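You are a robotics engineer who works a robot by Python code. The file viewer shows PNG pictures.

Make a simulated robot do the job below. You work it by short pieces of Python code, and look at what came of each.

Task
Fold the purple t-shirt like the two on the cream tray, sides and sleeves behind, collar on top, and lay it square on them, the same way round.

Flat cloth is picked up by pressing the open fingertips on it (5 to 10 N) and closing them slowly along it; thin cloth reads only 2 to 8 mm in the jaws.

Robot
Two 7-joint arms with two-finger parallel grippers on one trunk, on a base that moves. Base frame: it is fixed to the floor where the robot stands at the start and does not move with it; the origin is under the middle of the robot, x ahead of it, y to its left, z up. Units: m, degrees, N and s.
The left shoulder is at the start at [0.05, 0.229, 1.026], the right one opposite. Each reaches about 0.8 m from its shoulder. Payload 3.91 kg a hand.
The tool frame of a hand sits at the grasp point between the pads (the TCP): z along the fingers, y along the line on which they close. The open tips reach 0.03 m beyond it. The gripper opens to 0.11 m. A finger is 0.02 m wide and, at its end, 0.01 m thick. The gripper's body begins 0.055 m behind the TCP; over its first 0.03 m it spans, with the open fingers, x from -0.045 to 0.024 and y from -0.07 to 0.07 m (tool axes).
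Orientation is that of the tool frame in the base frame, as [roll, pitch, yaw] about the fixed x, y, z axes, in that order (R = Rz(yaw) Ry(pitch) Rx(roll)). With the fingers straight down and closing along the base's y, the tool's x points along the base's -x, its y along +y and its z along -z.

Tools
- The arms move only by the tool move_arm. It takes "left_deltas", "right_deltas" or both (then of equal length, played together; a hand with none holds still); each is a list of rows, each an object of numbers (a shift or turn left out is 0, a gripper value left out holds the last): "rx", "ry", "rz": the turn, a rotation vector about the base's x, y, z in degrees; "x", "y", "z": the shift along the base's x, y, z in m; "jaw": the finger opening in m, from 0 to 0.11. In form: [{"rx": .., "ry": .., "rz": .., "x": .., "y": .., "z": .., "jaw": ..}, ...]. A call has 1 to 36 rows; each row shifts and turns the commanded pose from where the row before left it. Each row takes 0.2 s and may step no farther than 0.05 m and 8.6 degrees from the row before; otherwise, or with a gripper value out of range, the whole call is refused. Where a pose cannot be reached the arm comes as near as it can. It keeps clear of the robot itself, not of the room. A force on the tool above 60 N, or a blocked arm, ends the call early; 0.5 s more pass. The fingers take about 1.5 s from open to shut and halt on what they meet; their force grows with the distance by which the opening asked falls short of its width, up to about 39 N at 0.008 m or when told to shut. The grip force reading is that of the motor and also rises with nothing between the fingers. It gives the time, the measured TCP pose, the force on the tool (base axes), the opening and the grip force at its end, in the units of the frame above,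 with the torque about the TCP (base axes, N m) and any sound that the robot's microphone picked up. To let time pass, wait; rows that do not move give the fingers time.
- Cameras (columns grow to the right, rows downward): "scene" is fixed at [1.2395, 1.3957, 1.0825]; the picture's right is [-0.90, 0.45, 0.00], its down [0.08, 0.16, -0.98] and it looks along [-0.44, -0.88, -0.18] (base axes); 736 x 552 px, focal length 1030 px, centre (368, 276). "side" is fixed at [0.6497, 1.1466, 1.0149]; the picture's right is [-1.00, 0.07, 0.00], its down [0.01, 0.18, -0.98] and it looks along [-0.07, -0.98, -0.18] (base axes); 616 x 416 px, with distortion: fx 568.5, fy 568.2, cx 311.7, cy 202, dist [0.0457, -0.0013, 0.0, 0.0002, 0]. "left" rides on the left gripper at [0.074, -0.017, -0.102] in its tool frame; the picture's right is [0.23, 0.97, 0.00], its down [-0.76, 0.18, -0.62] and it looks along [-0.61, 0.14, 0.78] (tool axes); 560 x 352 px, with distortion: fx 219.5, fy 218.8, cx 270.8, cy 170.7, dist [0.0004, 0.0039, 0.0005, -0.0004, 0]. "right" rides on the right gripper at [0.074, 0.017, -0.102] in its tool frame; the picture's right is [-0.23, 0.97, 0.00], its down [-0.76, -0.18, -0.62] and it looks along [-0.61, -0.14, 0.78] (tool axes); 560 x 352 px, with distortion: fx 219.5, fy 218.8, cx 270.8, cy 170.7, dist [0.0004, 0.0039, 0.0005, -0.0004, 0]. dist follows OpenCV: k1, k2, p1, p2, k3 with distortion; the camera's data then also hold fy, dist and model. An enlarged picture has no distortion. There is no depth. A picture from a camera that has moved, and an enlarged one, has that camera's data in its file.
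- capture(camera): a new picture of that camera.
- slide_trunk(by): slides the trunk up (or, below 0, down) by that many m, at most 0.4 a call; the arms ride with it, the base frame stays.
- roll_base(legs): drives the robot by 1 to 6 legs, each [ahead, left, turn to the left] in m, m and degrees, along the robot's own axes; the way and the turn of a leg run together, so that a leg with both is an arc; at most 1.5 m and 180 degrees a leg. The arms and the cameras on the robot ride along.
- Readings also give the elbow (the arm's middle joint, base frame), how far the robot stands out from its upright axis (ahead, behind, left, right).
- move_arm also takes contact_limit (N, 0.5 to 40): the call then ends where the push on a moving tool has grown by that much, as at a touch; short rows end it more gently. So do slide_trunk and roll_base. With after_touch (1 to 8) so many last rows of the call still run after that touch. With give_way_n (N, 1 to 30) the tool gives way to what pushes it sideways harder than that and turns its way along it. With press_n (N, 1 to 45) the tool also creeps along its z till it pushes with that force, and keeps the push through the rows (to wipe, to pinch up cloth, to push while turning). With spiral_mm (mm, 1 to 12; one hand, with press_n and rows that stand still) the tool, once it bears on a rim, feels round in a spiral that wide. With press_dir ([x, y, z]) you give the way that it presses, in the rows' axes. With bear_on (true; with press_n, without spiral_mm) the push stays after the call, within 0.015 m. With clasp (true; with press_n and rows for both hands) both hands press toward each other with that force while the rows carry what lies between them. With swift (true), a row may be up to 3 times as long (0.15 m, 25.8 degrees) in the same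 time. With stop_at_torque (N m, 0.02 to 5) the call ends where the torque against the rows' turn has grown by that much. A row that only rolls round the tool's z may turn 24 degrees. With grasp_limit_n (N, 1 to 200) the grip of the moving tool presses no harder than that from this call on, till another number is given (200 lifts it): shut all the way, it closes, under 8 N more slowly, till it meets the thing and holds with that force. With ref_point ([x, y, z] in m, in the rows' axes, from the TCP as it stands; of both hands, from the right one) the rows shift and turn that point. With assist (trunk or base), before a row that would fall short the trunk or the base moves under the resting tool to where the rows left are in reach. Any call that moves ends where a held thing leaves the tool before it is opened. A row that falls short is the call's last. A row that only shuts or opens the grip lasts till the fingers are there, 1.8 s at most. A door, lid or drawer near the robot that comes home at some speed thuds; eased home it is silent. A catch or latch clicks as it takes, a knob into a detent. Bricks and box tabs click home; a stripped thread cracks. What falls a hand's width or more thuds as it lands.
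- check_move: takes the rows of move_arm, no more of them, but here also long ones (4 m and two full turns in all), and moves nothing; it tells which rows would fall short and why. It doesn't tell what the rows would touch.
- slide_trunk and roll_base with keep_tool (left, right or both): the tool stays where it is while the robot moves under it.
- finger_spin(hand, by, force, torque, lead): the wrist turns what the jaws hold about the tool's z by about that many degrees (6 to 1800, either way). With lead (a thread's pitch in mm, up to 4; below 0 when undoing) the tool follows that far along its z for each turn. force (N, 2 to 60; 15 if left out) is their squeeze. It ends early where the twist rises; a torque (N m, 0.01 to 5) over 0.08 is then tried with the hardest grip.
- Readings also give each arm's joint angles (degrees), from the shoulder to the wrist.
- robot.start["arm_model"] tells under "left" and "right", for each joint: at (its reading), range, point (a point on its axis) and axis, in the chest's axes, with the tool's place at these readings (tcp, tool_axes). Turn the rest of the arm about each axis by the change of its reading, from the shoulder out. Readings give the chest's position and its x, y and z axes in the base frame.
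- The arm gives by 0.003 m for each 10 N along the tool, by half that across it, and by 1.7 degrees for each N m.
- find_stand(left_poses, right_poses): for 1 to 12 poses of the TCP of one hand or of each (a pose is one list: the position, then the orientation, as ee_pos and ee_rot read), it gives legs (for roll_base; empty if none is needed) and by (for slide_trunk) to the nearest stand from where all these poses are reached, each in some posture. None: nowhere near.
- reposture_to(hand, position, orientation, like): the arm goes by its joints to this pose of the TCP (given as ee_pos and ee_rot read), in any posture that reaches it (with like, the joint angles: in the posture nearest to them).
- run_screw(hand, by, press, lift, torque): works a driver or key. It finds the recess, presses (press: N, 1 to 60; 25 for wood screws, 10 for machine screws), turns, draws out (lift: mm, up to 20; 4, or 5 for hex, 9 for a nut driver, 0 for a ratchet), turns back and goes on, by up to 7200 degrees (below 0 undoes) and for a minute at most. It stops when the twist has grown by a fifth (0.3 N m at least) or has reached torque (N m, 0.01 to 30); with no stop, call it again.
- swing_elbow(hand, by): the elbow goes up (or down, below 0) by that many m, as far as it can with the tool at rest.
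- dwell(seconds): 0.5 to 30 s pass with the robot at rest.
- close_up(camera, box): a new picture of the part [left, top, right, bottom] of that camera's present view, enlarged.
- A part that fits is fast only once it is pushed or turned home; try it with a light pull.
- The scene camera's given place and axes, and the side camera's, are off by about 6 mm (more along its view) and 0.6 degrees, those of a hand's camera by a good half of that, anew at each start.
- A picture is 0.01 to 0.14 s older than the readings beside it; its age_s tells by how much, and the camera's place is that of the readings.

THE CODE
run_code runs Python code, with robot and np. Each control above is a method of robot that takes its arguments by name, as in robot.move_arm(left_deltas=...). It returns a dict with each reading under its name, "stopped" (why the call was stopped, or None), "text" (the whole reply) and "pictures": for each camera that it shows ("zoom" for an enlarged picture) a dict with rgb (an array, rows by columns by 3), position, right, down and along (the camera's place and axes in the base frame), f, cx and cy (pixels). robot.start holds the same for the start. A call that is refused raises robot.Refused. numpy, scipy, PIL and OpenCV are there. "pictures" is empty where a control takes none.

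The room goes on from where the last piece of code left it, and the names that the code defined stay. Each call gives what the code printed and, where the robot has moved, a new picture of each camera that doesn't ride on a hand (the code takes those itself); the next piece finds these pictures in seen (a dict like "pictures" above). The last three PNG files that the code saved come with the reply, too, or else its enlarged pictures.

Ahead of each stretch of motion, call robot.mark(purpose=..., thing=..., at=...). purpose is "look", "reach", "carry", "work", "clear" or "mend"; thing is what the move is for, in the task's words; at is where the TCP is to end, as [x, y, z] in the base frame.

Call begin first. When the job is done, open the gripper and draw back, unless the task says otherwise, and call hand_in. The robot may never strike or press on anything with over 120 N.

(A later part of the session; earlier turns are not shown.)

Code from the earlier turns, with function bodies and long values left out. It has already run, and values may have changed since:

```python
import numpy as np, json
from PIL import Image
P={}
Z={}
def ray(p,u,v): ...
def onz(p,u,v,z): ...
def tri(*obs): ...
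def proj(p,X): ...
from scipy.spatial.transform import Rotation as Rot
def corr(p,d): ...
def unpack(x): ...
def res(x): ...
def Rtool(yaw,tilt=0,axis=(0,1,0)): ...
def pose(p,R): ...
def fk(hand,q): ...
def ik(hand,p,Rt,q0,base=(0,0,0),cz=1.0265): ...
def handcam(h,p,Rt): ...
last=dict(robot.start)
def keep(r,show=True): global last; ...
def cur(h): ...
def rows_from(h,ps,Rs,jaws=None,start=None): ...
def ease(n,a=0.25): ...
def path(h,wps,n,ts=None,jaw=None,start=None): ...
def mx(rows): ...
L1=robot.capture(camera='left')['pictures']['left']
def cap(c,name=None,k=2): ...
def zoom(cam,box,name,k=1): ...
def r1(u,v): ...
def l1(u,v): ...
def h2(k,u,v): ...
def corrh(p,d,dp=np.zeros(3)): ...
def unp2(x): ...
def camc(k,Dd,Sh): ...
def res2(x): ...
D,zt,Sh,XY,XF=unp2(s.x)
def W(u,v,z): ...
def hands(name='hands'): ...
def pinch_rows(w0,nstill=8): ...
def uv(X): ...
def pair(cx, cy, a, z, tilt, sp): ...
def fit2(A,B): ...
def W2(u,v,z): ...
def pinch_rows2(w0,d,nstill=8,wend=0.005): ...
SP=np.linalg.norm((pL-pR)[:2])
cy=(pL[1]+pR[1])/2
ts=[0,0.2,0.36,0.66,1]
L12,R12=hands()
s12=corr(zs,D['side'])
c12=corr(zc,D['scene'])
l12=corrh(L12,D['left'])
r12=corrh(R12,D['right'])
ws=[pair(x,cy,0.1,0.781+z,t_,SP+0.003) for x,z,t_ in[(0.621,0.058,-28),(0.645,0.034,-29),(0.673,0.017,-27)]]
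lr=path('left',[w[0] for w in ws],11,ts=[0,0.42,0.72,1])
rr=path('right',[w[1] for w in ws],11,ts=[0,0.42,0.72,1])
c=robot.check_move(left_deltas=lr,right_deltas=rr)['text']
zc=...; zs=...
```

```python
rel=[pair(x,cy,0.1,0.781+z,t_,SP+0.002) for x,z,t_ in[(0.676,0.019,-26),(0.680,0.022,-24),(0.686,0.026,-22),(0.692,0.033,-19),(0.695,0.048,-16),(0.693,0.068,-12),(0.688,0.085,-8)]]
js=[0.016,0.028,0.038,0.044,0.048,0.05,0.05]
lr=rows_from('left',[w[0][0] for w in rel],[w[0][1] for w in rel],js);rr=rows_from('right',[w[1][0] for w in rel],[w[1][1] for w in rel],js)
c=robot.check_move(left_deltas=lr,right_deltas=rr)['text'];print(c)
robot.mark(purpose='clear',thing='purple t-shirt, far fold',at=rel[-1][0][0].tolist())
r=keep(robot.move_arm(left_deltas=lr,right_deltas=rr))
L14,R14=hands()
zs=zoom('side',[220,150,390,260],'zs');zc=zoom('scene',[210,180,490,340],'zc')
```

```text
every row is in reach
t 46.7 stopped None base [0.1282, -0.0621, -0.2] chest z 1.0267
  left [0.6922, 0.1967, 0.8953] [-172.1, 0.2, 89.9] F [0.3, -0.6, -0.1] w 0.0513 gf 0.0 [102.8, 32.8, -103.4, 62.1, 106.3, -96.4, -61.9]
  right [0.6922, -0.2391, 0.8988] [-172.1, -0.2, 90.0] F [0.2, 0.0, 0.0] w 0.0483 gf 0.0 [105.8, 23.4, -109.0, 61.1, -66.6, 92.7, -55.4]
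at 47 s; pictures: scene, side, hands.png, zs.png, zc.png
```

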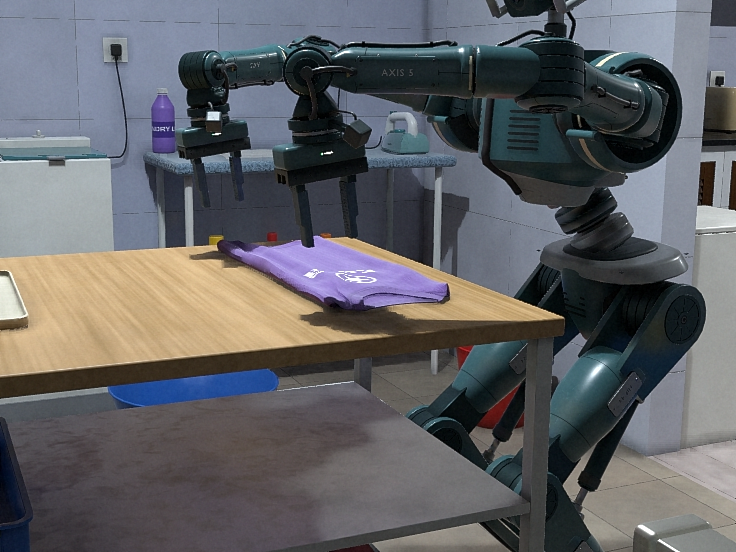

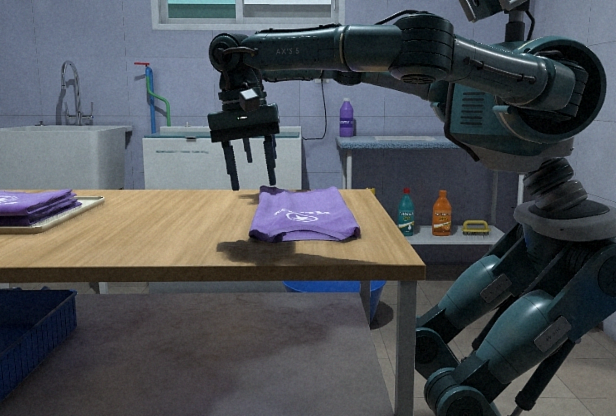

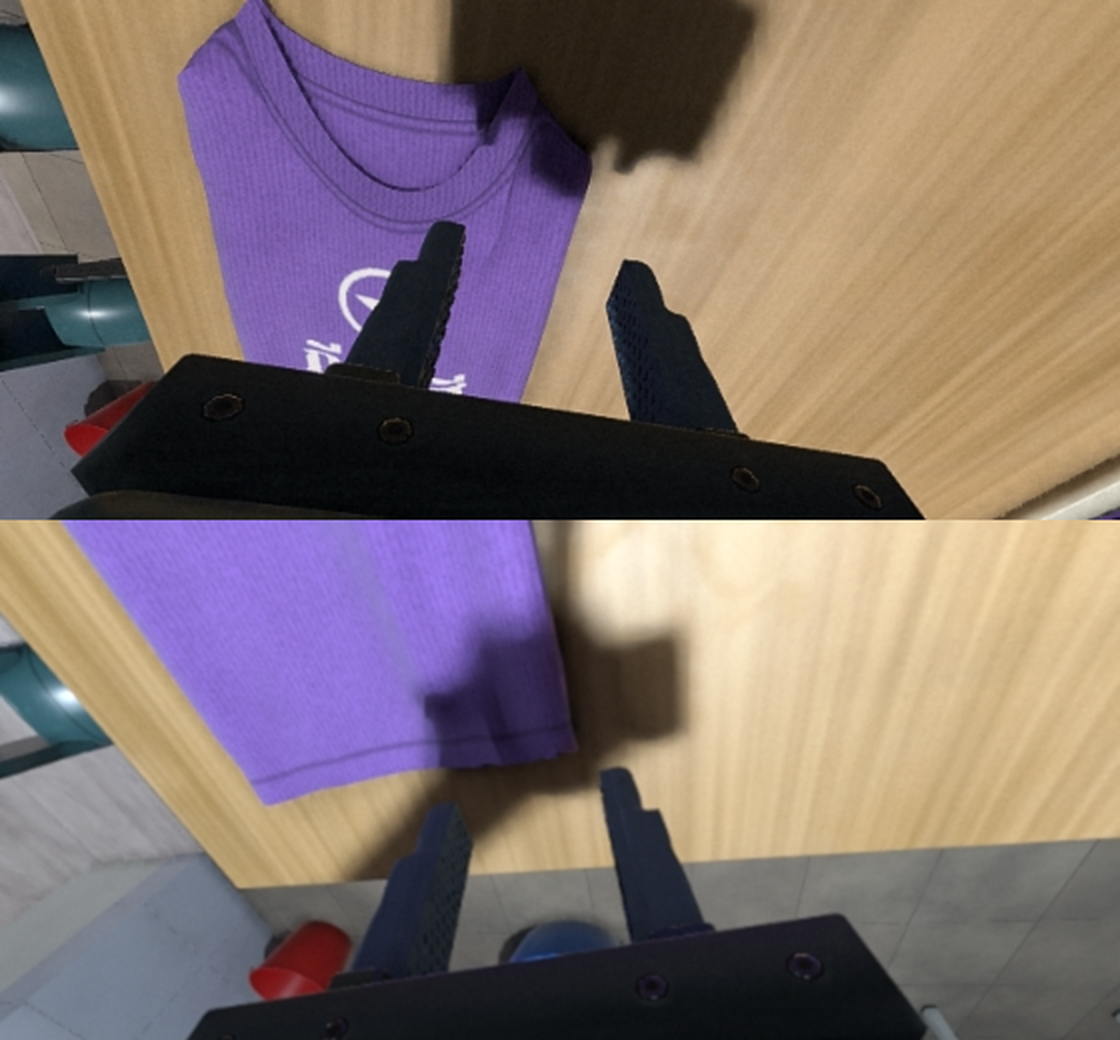

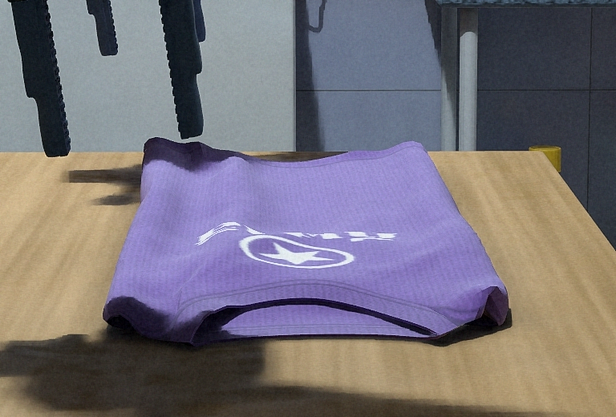

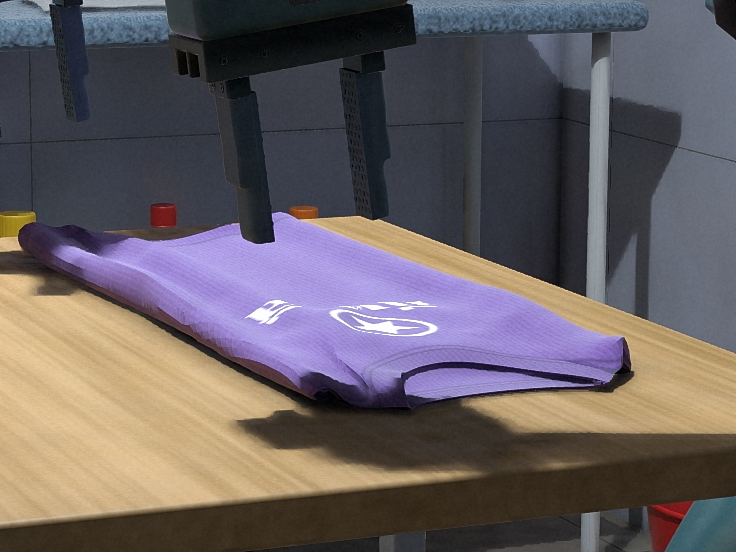

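```python
s14=corr(zs,D['side']);c14=corr(zc,D['scene']);l14=corrh(L14,D['left']);r14=corrh(R14,D['right'])
zz=0.789
print('near L',[onz(l14,u/2,v/2,zz)[:2] for u,v in[(179,78),(208,210),(244,360)]])
print('far L',[onz(l14,u/2,v/2,zz)[:2] for u,v in[(591,160),(560,280),(521,402)]])
print('near R',[onz(r14,u/2,(v-520)/2,zz)[:2] for u,v in[(64,522),(165,665),(266,804)]])
print('far R',[onz(r14,u/2,(v-520)/2,zz)[:2] for u,v in[(532,522),(556,640),(577,748)]])
print('hem mid',onz(r14,420/2,(770-520)/2,0.784),'f_col',onz(l14,522/2,68/2,0.783),'n_col',tri((s14,437,338),(c14,606,386)),'star',tri((s14,303,256),(c14,385,327)))
Image.fromarray(P['left']['rgb'][:,280:]).resize((840,1056),Image.LANCZOS).save('a.png')
Image.fromarray(L1['rgb'][:,280:]).resize((840,1056),Image.LANCZOS).save('b.png')
Z['gray']=zoom('scene',[600,470,736,552],'gray')
```

```text
near L [array([0.5059, 0.2004]), array([0.503 , 0.1358]), array([0.5008, 0.0234])]
far L [array([0.6966, 0.2141]), array([0.6983, 0.1503]), array([0.696 , 0.0517])]
near R [array([ 0.5   , -0.1168]), array([ 0.498 , -0.1743]), array([ 0.498 , -0.2578])]
far R [array([ 0.695 , -0.1608]), array([ 0.6953, -0.2025]), array([ 0.6952, -0.2535])]
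hem mid [ 0.6046 -0.254   0.784 ] f_col [0.6581 0.2408 0.783 ] n_col (array([0.5477, 0.2412, 0.7823]), [0.0001, 0.0001]) star (array([0.6022, 0.0967, 0.7905]), [0.0, 0.0])
at 47 s; pictures: a.png, b.png, gray.png
```

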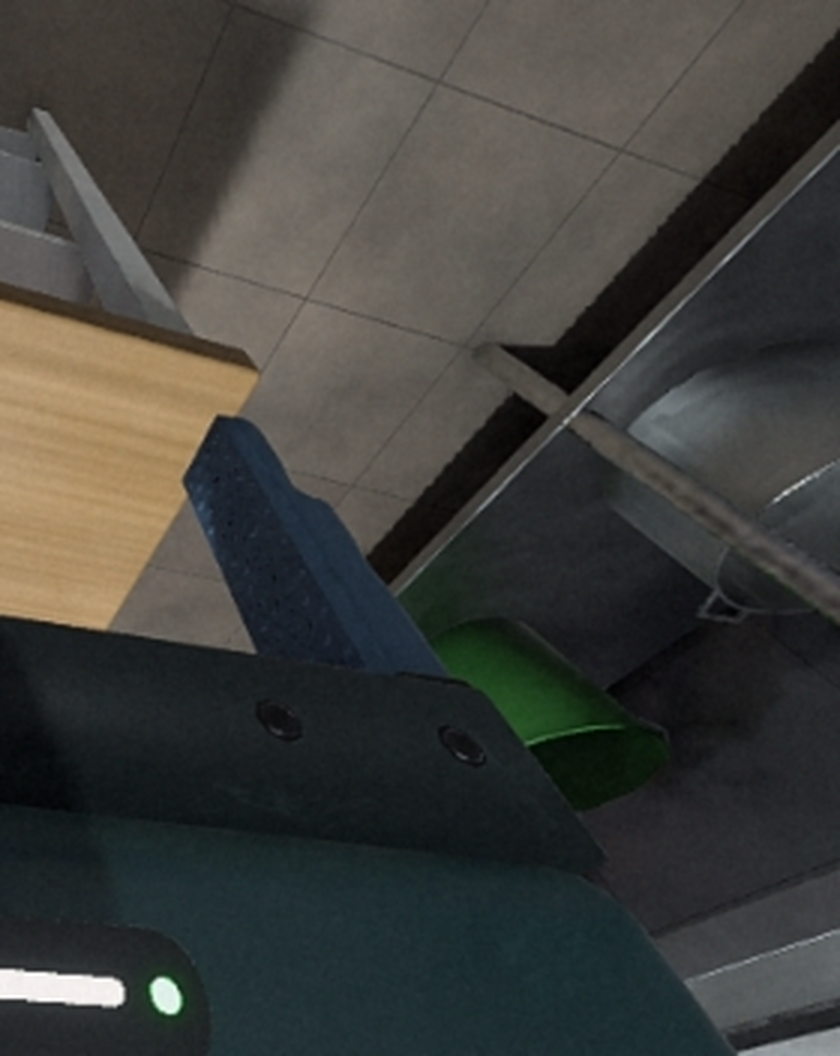

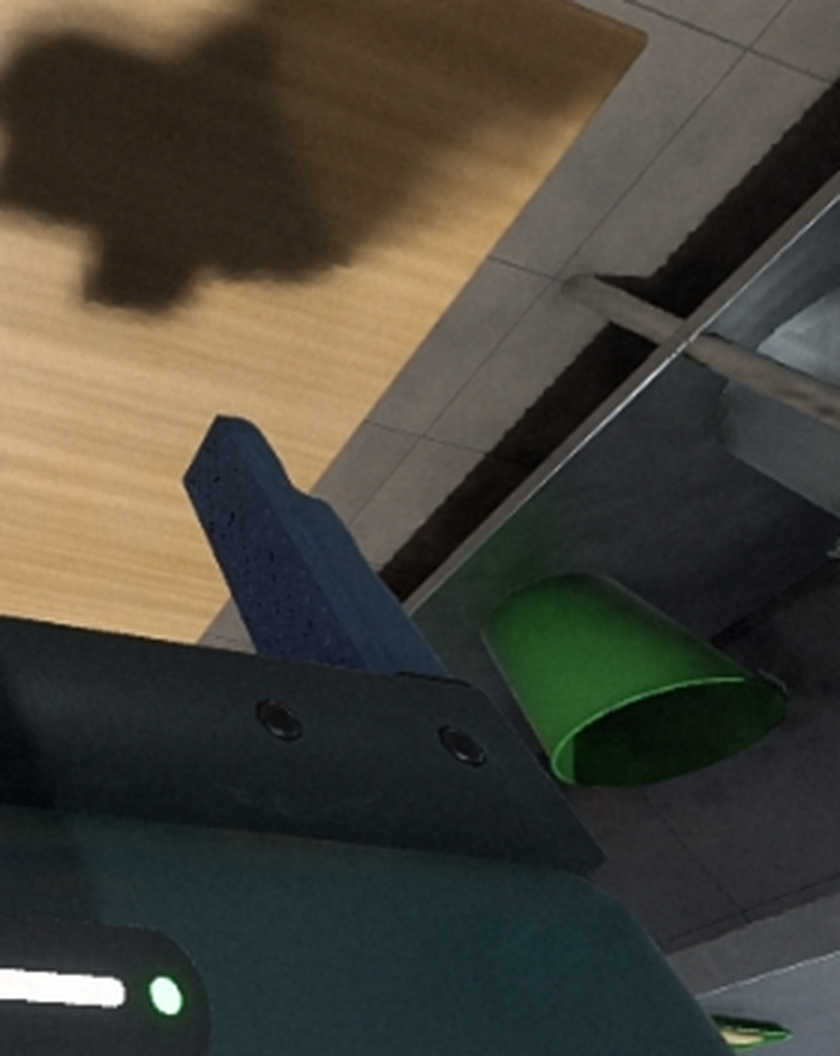

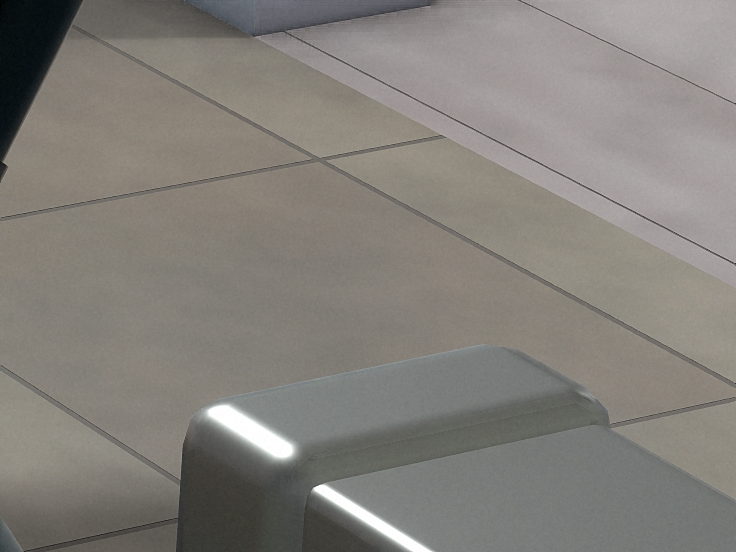

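```python
def duo(c,hd,tilt,sp):
    # c: middle of the fingertips' line, hd: heading (deg) of the side the collar half hangs on, tilt: fingers lean that way
    f=np.array([np.cos(np.radians(hd)),np.sin(np.radians(hd)),0]);a=np.array([-f[1],f[0],0])
    Rl_=Rtool(hd-90,-tilt,a);Rr_=Rtool(hd-270,-tilt,a);c=np.array(c,float)-Rl_.apply([0,0,0.03])
    return (c+a*sp/2,Rl_),(c-a*sp/2+[0,0,0.003],Rr_)
SP=0.158;ym=-0.015
g=duo([0.598,ym,0.781+0.022],90,0,SP);print(g[0][0],g[1][0])
lr=path('left',[(g[0][0]+[0.012,0.03,0.05],g[0][1]),g[0]],18,ts=[0,0.78,1],jaw=0.066)
rr=path('right',[(g[1][0]+[0.002,-0.03,0.05],g[1][1]),g[1]],18,ts=[0,0.78,1],jaw=0.066)
print(mx(lr),mx(rr),robot.check_move(left_deltas=lr,right_deltas=rr)['text'])
B0=(0.128,-0.061,0)
q={h:np.array(last[h+'_joint angles']) for h in('left','right')}
seq=[(g,B0,1.0265)]+[(duo(c,hd,tl,SP),B0,1.0265) for c,hd,tl in[([0.598,ym,0.90],90,0),([0.598,ym,1.0],80,0),([0.61,-0.03,1.04],50,10),([0.64,-0.05,1.07],20,25),([0.66,-0.06,1.09],0,35)]]
B1=(1.19,0.615,-92)
seq+=[(duo(c,-94,tl,SP),B1,1.0265) for c,tl in[([1.18,0.05,1.09],35),([1.175,-0.08,1.08],45),([1.175,-0.14,1.07],50),([1.18,-0.03,0.97],45),([1.19,0.09,0.85],40)]]
for w,b,cz in seq:
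    for h,ww in zip(('left','right'),w):
        q[h],e1,e2=ik(h,ww[0],ww[1],q[h],b,cz);print(h[0],np.round(ww[0],3),np.round(q[h]),round(e1,1),round(e2,1))
```

```text
[ 0.519 -0.015  0.833] [ 0.677 -0.015  0.836]
(np.float64(0.0258), np.float64(7.86)) (np.float64(0.0198), np.float64(7.85)) every row is in reach
l [ 0.519 -0.015  0.833] [ 105.   23. -107.  109.  100.  -75.   83.] 0.0 0.0
r [ 0.677 -0.015  0.836] [ 102.   -7. -117.   50.  -61.   77.   51.] 0.0 0.0
l [ 0.519 -0.015  0.93 ] [114.  24. -99. 106. 111. -85.  80.] 0.0 0.0
r [ 0.677 -0.015  0.933] [ 111.   -8. -113.   46.  -58.   87.   49.] 0.0 0.0
l [ 0.52  -0.001  1.03 ] [121.  25. -91.  99. 119. -97.  65.] 0.0 0.0
r [ 0.676 -0.029  1.033] [ 118.  -11. -111.   34.  -54.  100.   52.] 0.0 0.0
l [0.546 0.017 1.07 ] [ 123.   22.  -90.   92.  113. -107.   31.] 0.0 0.0
r [ 0.667 -0.085  1.073] [ 127.    7. -112.   58.  -50.   87.   86.] 0.0 0.0
l [0.601 0.02  1.097] [ 125.   22.  -91.   90.   98. -101.   -3.] 0.0 0.0
r [ 0.655 -0.129  1.1  ] [ 140.   19. -119.   81.  -56.   70.  122.] 0.0 0.0
l [0.643 0.019 1.115] [124.  26. -90.  91.  89. -90. -25.] 0.0 0.0
r [ 0.643 -0.139  1.118] [ 150.   17. -125.   90.  -64.   65.  149.] 0.0 0.0
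l [1.26  0.062 1.115] [122.  25. -90.  84.  88. -87. -33.] 0.0 0.0
r [1.102 0.073 1.118] [ 146.   13. -126.   82.  -63.   66.  148.] 0.0 0.0
l [ 1.255 -0.064  1.101] [115.  14. -94.  59.  79. -71. -45.] 0.0 0.0
r [ 1.098 -0.053  1.104] [ 132.    4. -129.   57.  -70.   57.  139.] 0.0 0.0
l [ 1.255 -0.123  1.089] [111.   7. -95.  41.  77. -62. -53.] 0.0 0.0
r [ 1.098 -0.112  1.092] [ 122.   -2. -130.   38.  -71.   53.  132.] 0.0 0.0
l [ 1.26  -0.014  0.991] [109.  26. -99.  86.  67. -68. -25.] 0.0 0.0
r [ 1.103 -0.003  0.994] [ 135.    7. -138.   84.  -85.   44.  167.] 0.0 0.0
l [1.27  0.104 0.873] [ 102.   34. -105.  116.   54.  -73.   -2.] 0.0 0.0
r [1.113 0.115 0.876] [ 139.    2. -145.  102.  -75.   36.  170.] 33.3 10.0
at 47 s; pictures: scene, side
```

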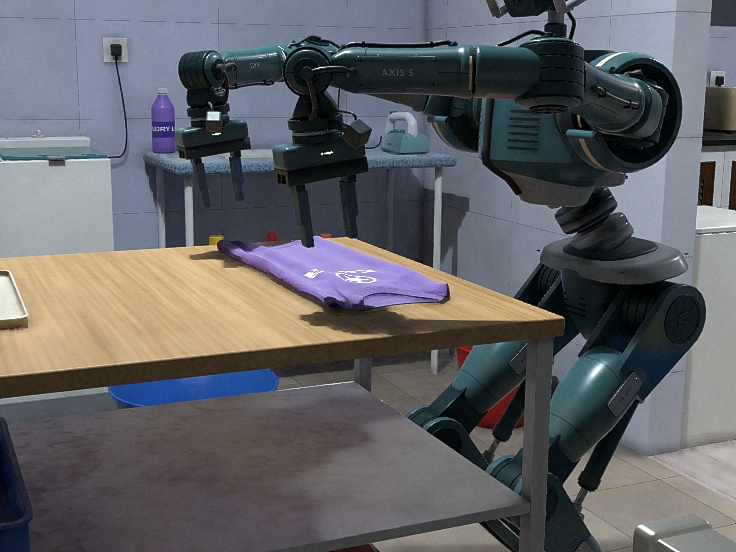

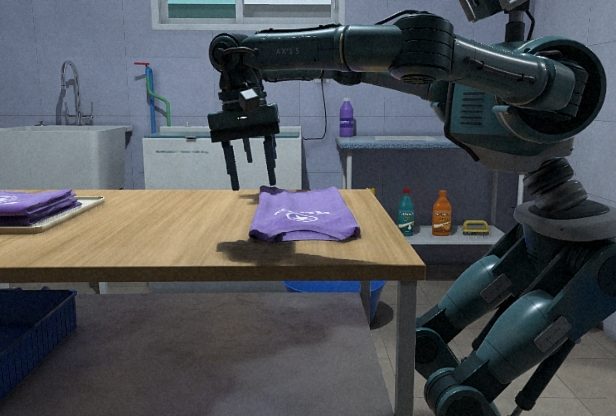

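```python
LEAN=(8,6)
def duo(c,hd,tilt,sp,dz=0.003):
    f=np.array([np.cos(np.radians(hd)),np.sin(np.radians(hd)),0]);a=np.array([-f[1],f[0],0]);c=np.array(c,float)
    T=Rot.from_rotvec(-np.radians(tilt)*a);out=[]
    for sg,ln,d in((1,LEAN[0],0),(-1,LEAN[1],dz)):
        Rr=T*Rot.from_rotvec(-sg*np.radians(ln)*f)*Rtool(hd-90)
        out.append((c+sg*a*sp/2+[0,0,d]-Rr.apply([0,0,0.03]),Rr))
    return out
g=duo([0.598,ym,0.781+0.022],90,0,SP);print(g[0][0],g[1][0],g[0][1].apply([0,0,1]),g[1][1].apply([0,0,1]))
lr=path('left',[(g[0][0]+[0.004,0.03,0.05],g[0][1]),g[0]],18,ts=[0,0.78,1],jaw=0.066)
rr=path('right',[(g[1][0]+[0.006,-0.03,0.05],g[1][1]),g[1]],18,ts=[0,0.78,1],jaw=0.066)
print(mx(lr),mx(rr),robot.check_move(left_deltas=lr,right_deltas=rr)['text'])
up=[duo(c,hd,tl,SP) for c,hd,tl in[([0.598,ym,0.90],90,0),([0.598,ym,1.0],80,0),([0.61,-0.03,1.04],50,10),([0.64,-0.05,1.07],20,22),([0.66,-0.06,1.09],0,32)]]
l2_=rows_from('left',[w[0][0] for w in up],[w[0][1] for w in up],start=g[0]);r2_=rows_from('right',[w[1][0] for w in up],[w[1][1] for w in up],start=g[1])
print(robot.check_move(left_deltas=lr+l2_,right_deltas=rr+r2_)['text'])
q={h:np.array(last[h+'_joint angles']) for h in('left','right')}
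seq=[(g,B0,1.0265)]+[(w,B0,1.0265) for w in up]
seq+=[(duo(c,-94,tl,SP),B1,1.0265) for c,tl in[([1.18,0.05,1.09],35),([1.175,-0.08,1.08],45),([1.175,-0.14,1.07],50),([1.18,-0.03,0.97],45),([1.19,0.09,0.85],40)]]
for w,b,cz in seq:
    for h,ww in zip(('left','right'),w):
        q[h],e1,e2=ik(h,ww[0],ww[1],q[h],b,cz);print(h[0],np.round(ww[0],3),np.round(q[h]),round(e1,1),round(e2,1))
```

```text
[ 0.5148 -0.015   0.8327] [ 0.6801 -0.015   0.8358] [ 0.1392 -0.     -0.9903] [-0.1045  0.     -0.9945]
(np.float64(0.0279), np.float64(7.93)) (np.float64(0.0197), np.float64(7.82)) every row is in reach
every row is in reach
l [ 0.515 -0.015  0.833] [ 96.  25. -97. 115.  85. -84.  90.] 0.0 0.0
r [ 0.68  -0.015  0.836] [  95.  -10. -104.   38.  -71.   89. -134.] 0.0 0.0
l [ 0.515 -0.015  0.93 ] [105.  26. -88. 113.  97. -92.  87.] 0.0 0.0
r [ 0.68  -0.015  0.933] [ 103.  -12. -100.   32.  -68.   99. -136.] 0.0 0.0
l [ 0.516 -0.001  1.03 ] [ 112.   27.  -79.  106.  108. -101.   72.] 0.0 0.0
r [ 0.679 -0.029  1.033] [ 111.  -21.  -98.    8.  -68.  112. -138.] 0.9 0.1
l [0.543 0.02  1.069] [ 115.   26.  -77.   99.  104. -108.   35.] 0.0 0.0
r [ 0.67  -0.087  1.072] [117.   9. -94.  53. -61.  97. -93.] 0.0 0.0
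l [0.601 0.024 1.098] [ 116.   26.  -78.   93.   93. -103.   -4.] 0.0 0.0
r [ 0.658 -0.131  1.101] [125.  24. -96.  77. -68.  83. -57.] 0.0 0.0
l [0.644 0.023 1.115] [114.  28. -77.  90.  87. -93. -29.] 0.0 0.0
r [ 0.644 -0.142  1.118] [ 132.   27. -100.   89.  -78.   79.  -29.] 0.0 0.0
l [1.264 0.061 1.114] [113.  28. -77.  86.  84. -88. -36.] 0.0 0.0
r [1.099 0.073 1.117] [ 130.   24. -101.   84.  -82.   77.  -29.] 0.0 0.0
l [ 1.259 -0.065  1.101] [108.  18. -81.  61.  75. -72. -51.] 0.0 0.0
r [ 1.095 -0.053  1.104] [ 121.   13. -105.   60.  -90.   64.  -41.] 0.0 0.0
l [ 1.26  -0.123  1.089] [106.  11. -82.  44.  74. -62. -60.] 0.0 0.0
r [ 1.095 -0.111  1.092] [ 115.    6. -105.   42.  -91.   57.  -50.] 0.0 0.0
l [ 1.264 -0.015  0.991] [ 99.  30. -85.  88.  64. -68. -33.] 0.0 0.0
r [ 1.1   -0.003  0.994] [ 117.   22. -110.   87. -105.   59.  -18.] 0.0 0.0
l [1.274 0.103 0.873] [ 89.  41. -91. 117.  51. -71. -12.] 0.0 0.0
r [1.109 0.115 0.876] [ 111.   27. -114.  115. -122.   65.    9.] 0.0 0.0
at 47 s; pictures: scene, side
```

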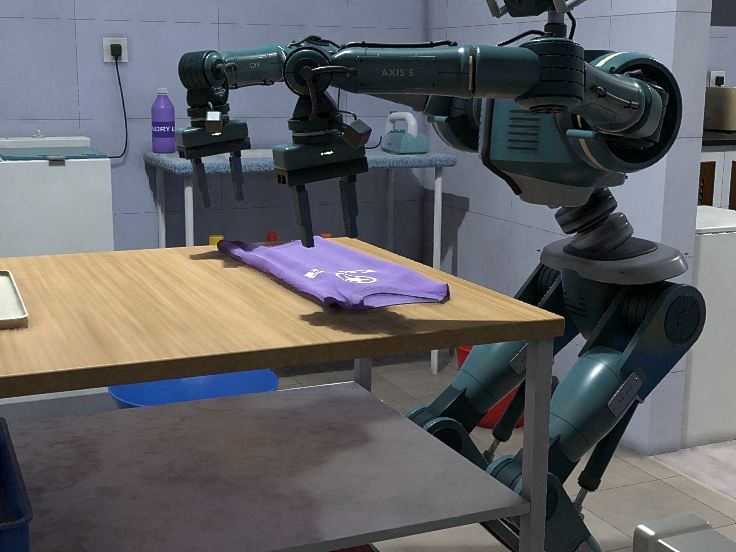

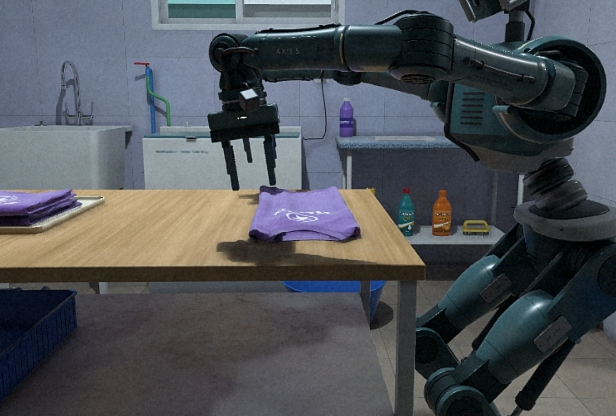

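```python
robot.mark(purpose='reach',thing='purple t-shirt, cross fold line at both edges',at=g[0][0].tolist())
r=keep(robot.move_arm(left_deltas=lr,right_deltas=rr))
L15,R15=hands()
zs=zoom('side',[200,110,420,260],'zs');zc=zoom('scene',[190,130,490,340],'zc')
```

```text
t 50.7 stopped None base [0.1282, -0.0621, -0.2] chest z 1.0272
  left [0.5152, -0.0143, 0.8321] [179.9, 8.0, -180.0] F [-0.5, 0.3, -0.6] w 0.0661 gf 0.0 [109.0, 22.2, -110.9, 115.3, 92.3, -70.8, 90.9]
  right [0.6806, -0.0149, 0.835] [180.0, -5.8, -179.9] F [0.2, 0.0, 0.0] w 0.0654 gf 0.1 [93.6, -9.1, -100.7, 38.8, -74.8, 89.7, -133.3]
at 51 s; pictures: scene, side, hands.png, zs.png, zc.png
```

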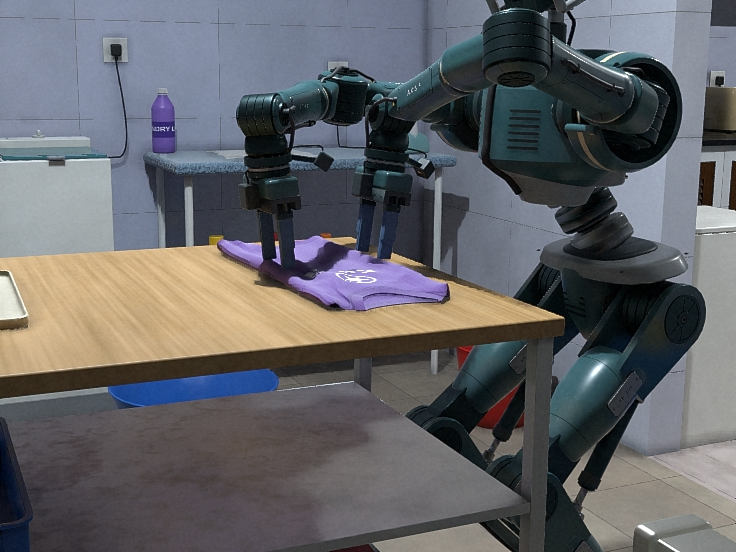

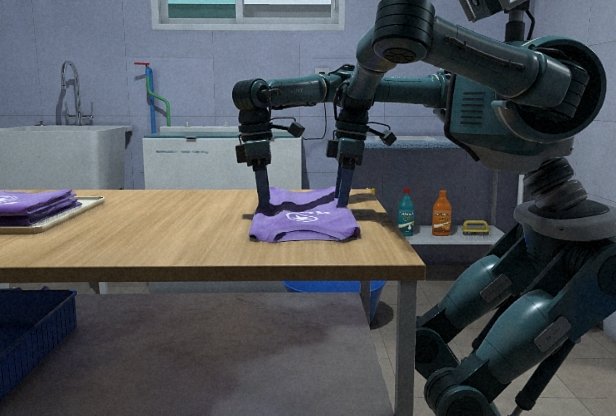

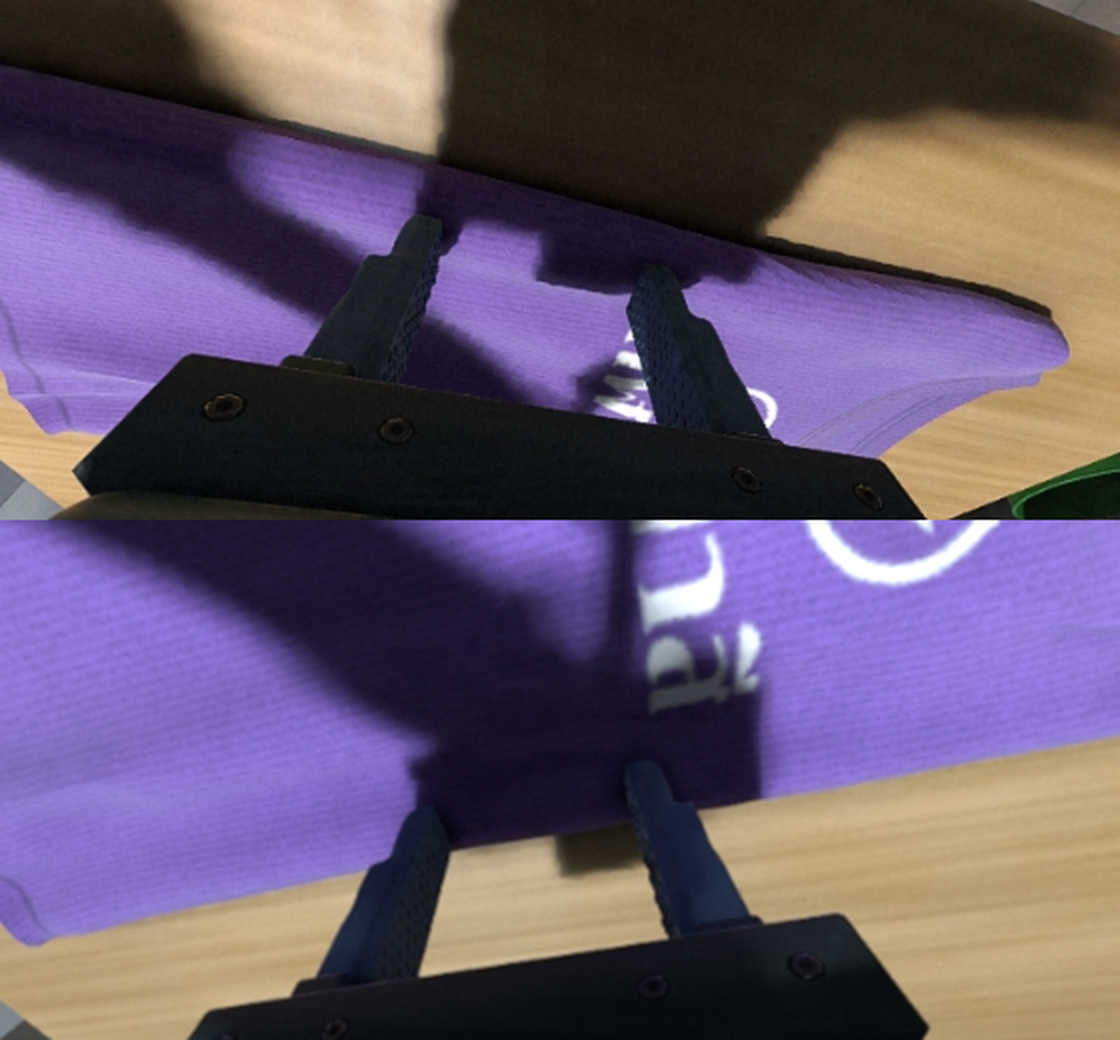

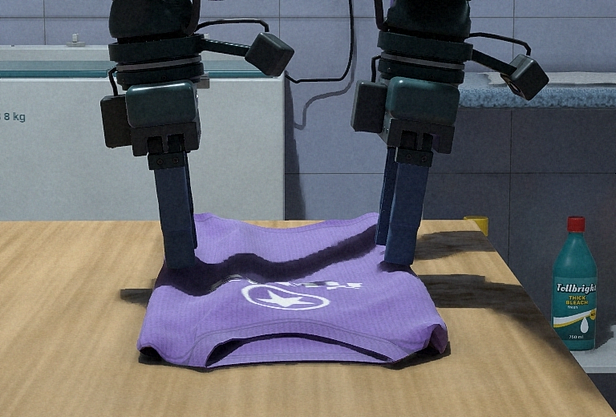

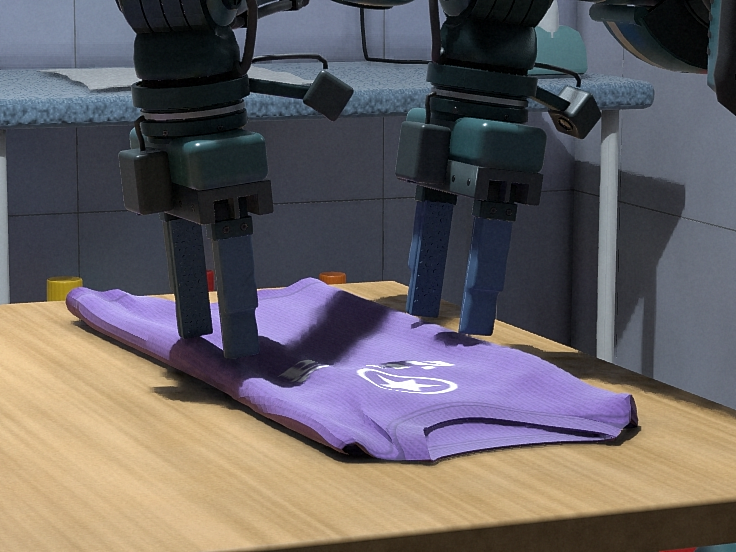

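```python
robot.mark(purpose='work',thing='purple t-shirt, pinch the cross fold',at=[0.515,-0.015,0.814])
pr=pinch_rows(0.066,10)
r=keep(robot.move_arm(left_deltas=pr,right_deltas=pr,press_n=8,press_dir=[0,0,-1]))
L16,R16=hands()
zs=zoom('side',[200,130,420,260],'zs');zc=zoom('scene',[190,170,490,340],'zc')
```

```text
t 57.1 stopped None base [0.1282, -0.0621, -0.2] chest z 1.0271
  left [0.5147, -0.0152, 0.8138] [-179.7, 8.1, -179.7] F [-0.6, -1.1, 8.1] w 0.008 gf 33.4 [106.6, 21.8, -112.1, 115.1, 89.2, -69.2, 92.2]
  right [0.6806, -0.0147, 0.8175] [179.9, -5.7, -179.8] F [0.6, 1.1, 7.4] w 0.0065 gf 30.1 [91.7, -9.3, -101.2, 38.1, -75.6, 88.2, -133.7]
at 57 s; pictures: scene, side, hands.png, zs.png, zc.png
```

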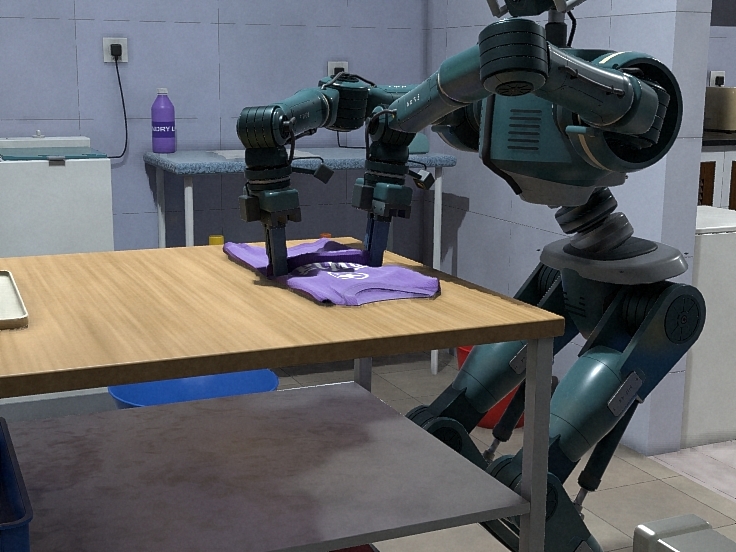

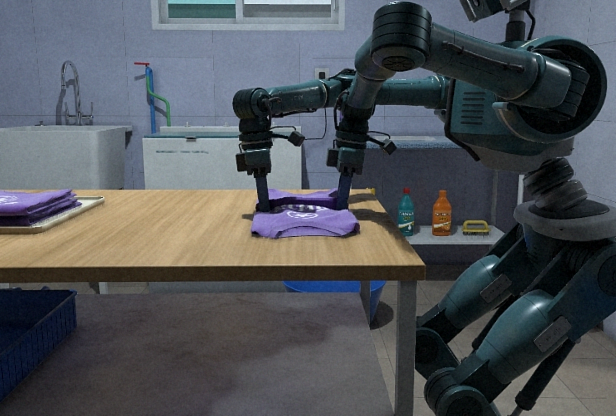

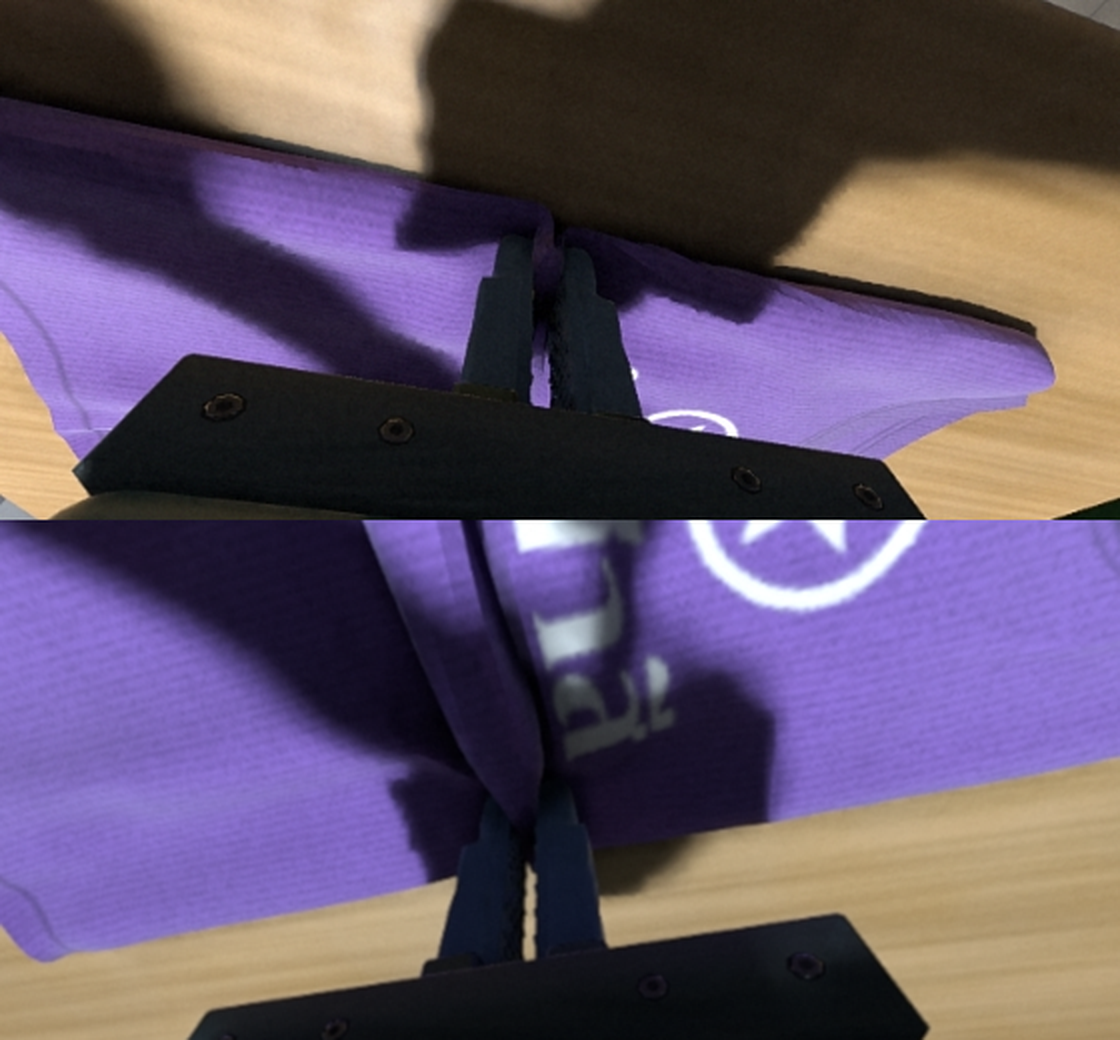

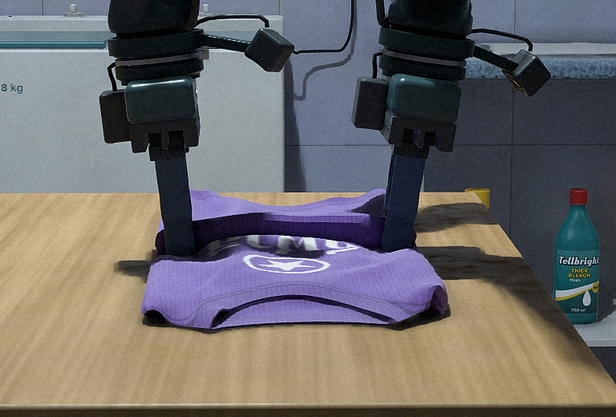

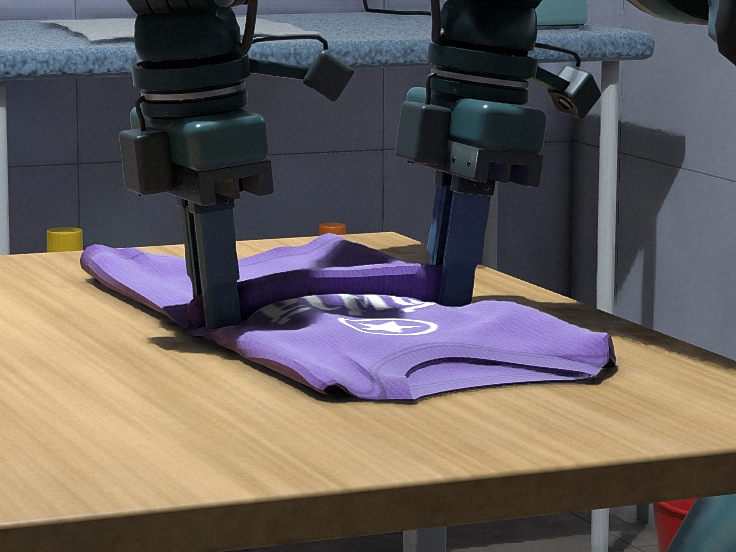

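```python
up=[duo(c,hd,tl,SP+0.002) for c,hd,tl in[([0.593,-0.020,0.90],90,0),([0.586,-0.028,1.0],86,0),([0.598,-0.04,1.05],58,7),([0.628,-0.053,1.08],24,19),([0.645,-0.06,1.09],0,27)]]
ts=[0,0.22,0.42,0.61,0.83,1]
lr=path('left',[w[0] for w in up],32,ts=ts);rr=path('right',[w[1] for w in up],32,ts=ts)
c=robot.check_move(left_deltas=lr,right_deltas=rr)['text'];print(mx(lr),mx(rr),c)
if c.startswith('every'):
    robot.mark(purpose='work',thing='purple t-shirt, fold in half and turn it',at=up[-1][0][0].tolist())
    r=keep(robot.move_arm(left_deltas=lr,right_deltas=rr))
    L17,R17=hands()
    zs=zoom('side',[150,10,420,220],'zs');zc=zoom('scene',[100,20,440,290],'zc')
```

```text
(np.float64(0.0211), np.float64(6.24)) (np.float64(0.0212), np.float64(6.24)) every row is in reach
t 64.5 stopped None base [0.1282, -0.0621, -0.2] chest z 1.0261
  left [0.6306, 0.0255, 1.1127] [152.3, 6.9, 86.4] F [-1.3, 0.8, -2.3] w 0.0072 gf 31.3 [119.9, 29.0, -83.2, 89.9, 95.8, -91.1, -28.4]
  right [0.6311, -0.1433, 1.1156] [153.0, -5.6, 92.9] F [-0.4, 0.3, -0.2] w 0.0061 gf 29.3 [129.6, 27.5, -96.3, 88.2, -75.5, 84.5, -30.2]
at 65 s; pictures: scene, side, hands.png, zs.png, zc.png
```

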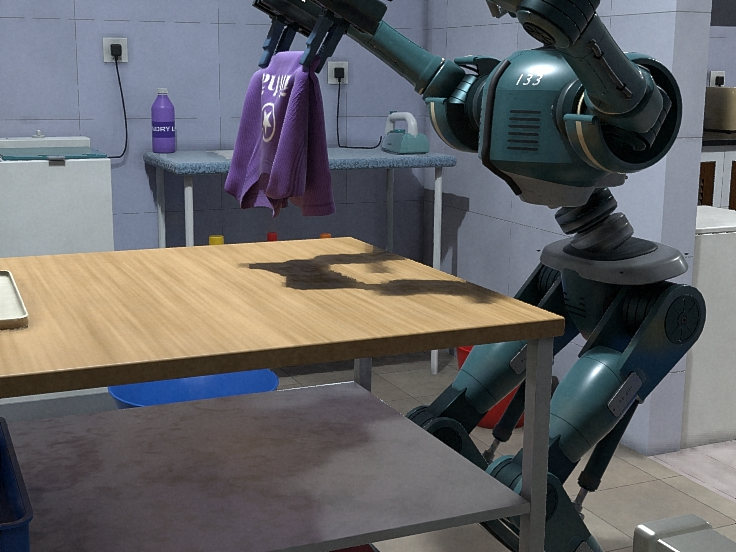

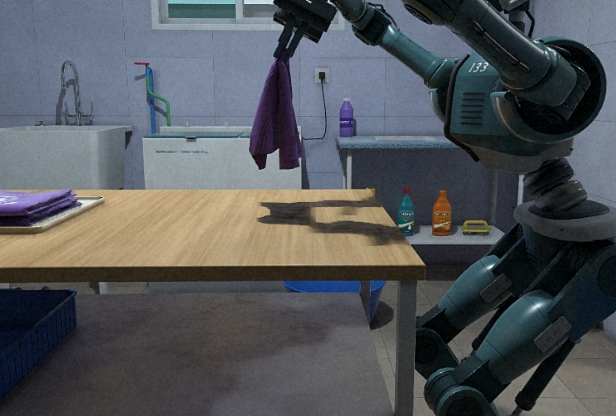

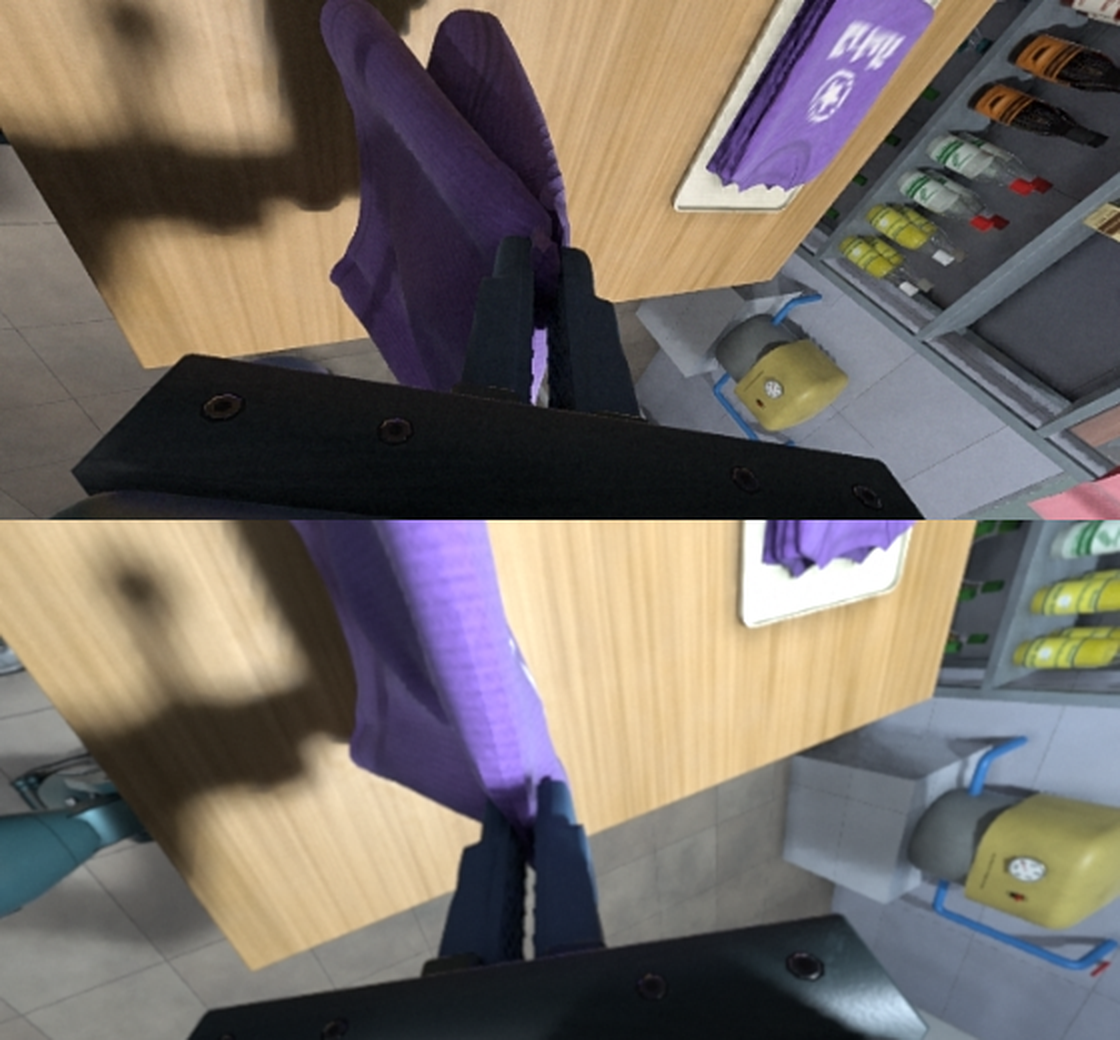

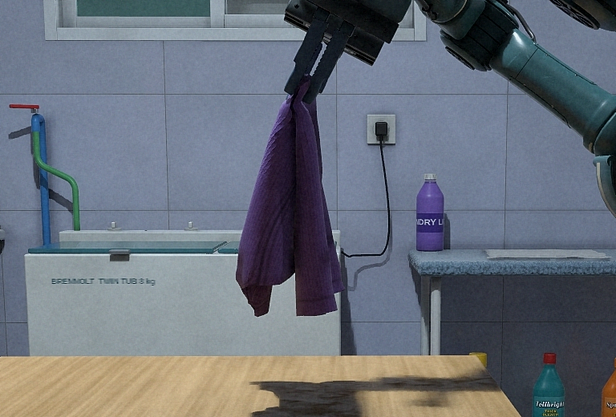

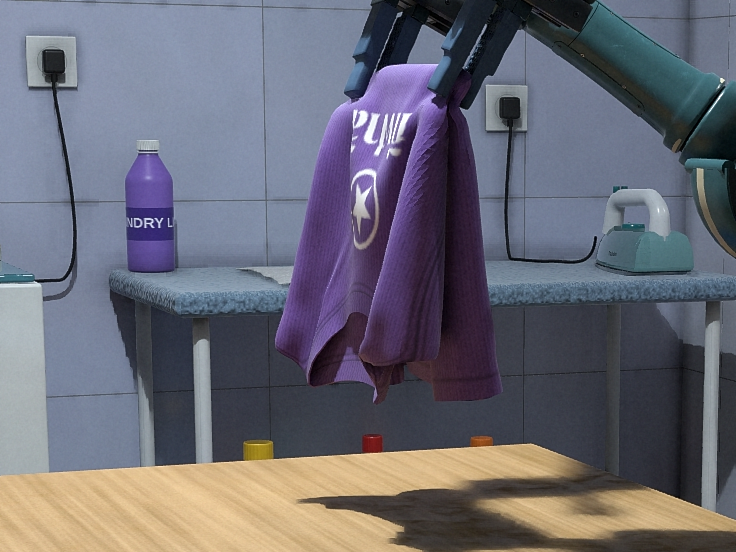

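```python
Z['st4']=zoom('left',[330,0,490,110],'st4',2)
Z['st5']=zoom('right',[360,0,470,65],'st5',2)
s17=corr(zs,D['side']);c17=corr(zc,D['scene'])
print('collar pt near cam',tri((s17,258,316),(c17,376,403)),'hem corner',tri((s17,337,311),(c17,501,392)))
```

```text
collar pt near cam (array([ 0.686 , -0.0105,  0.8708]), [0.0002, 0.0002]) hem corner (array([0.6067, 0.0323, 0.8802]), [0.0001, 0.0001])
at 65 s; pictures: st4.png, st5.png
```

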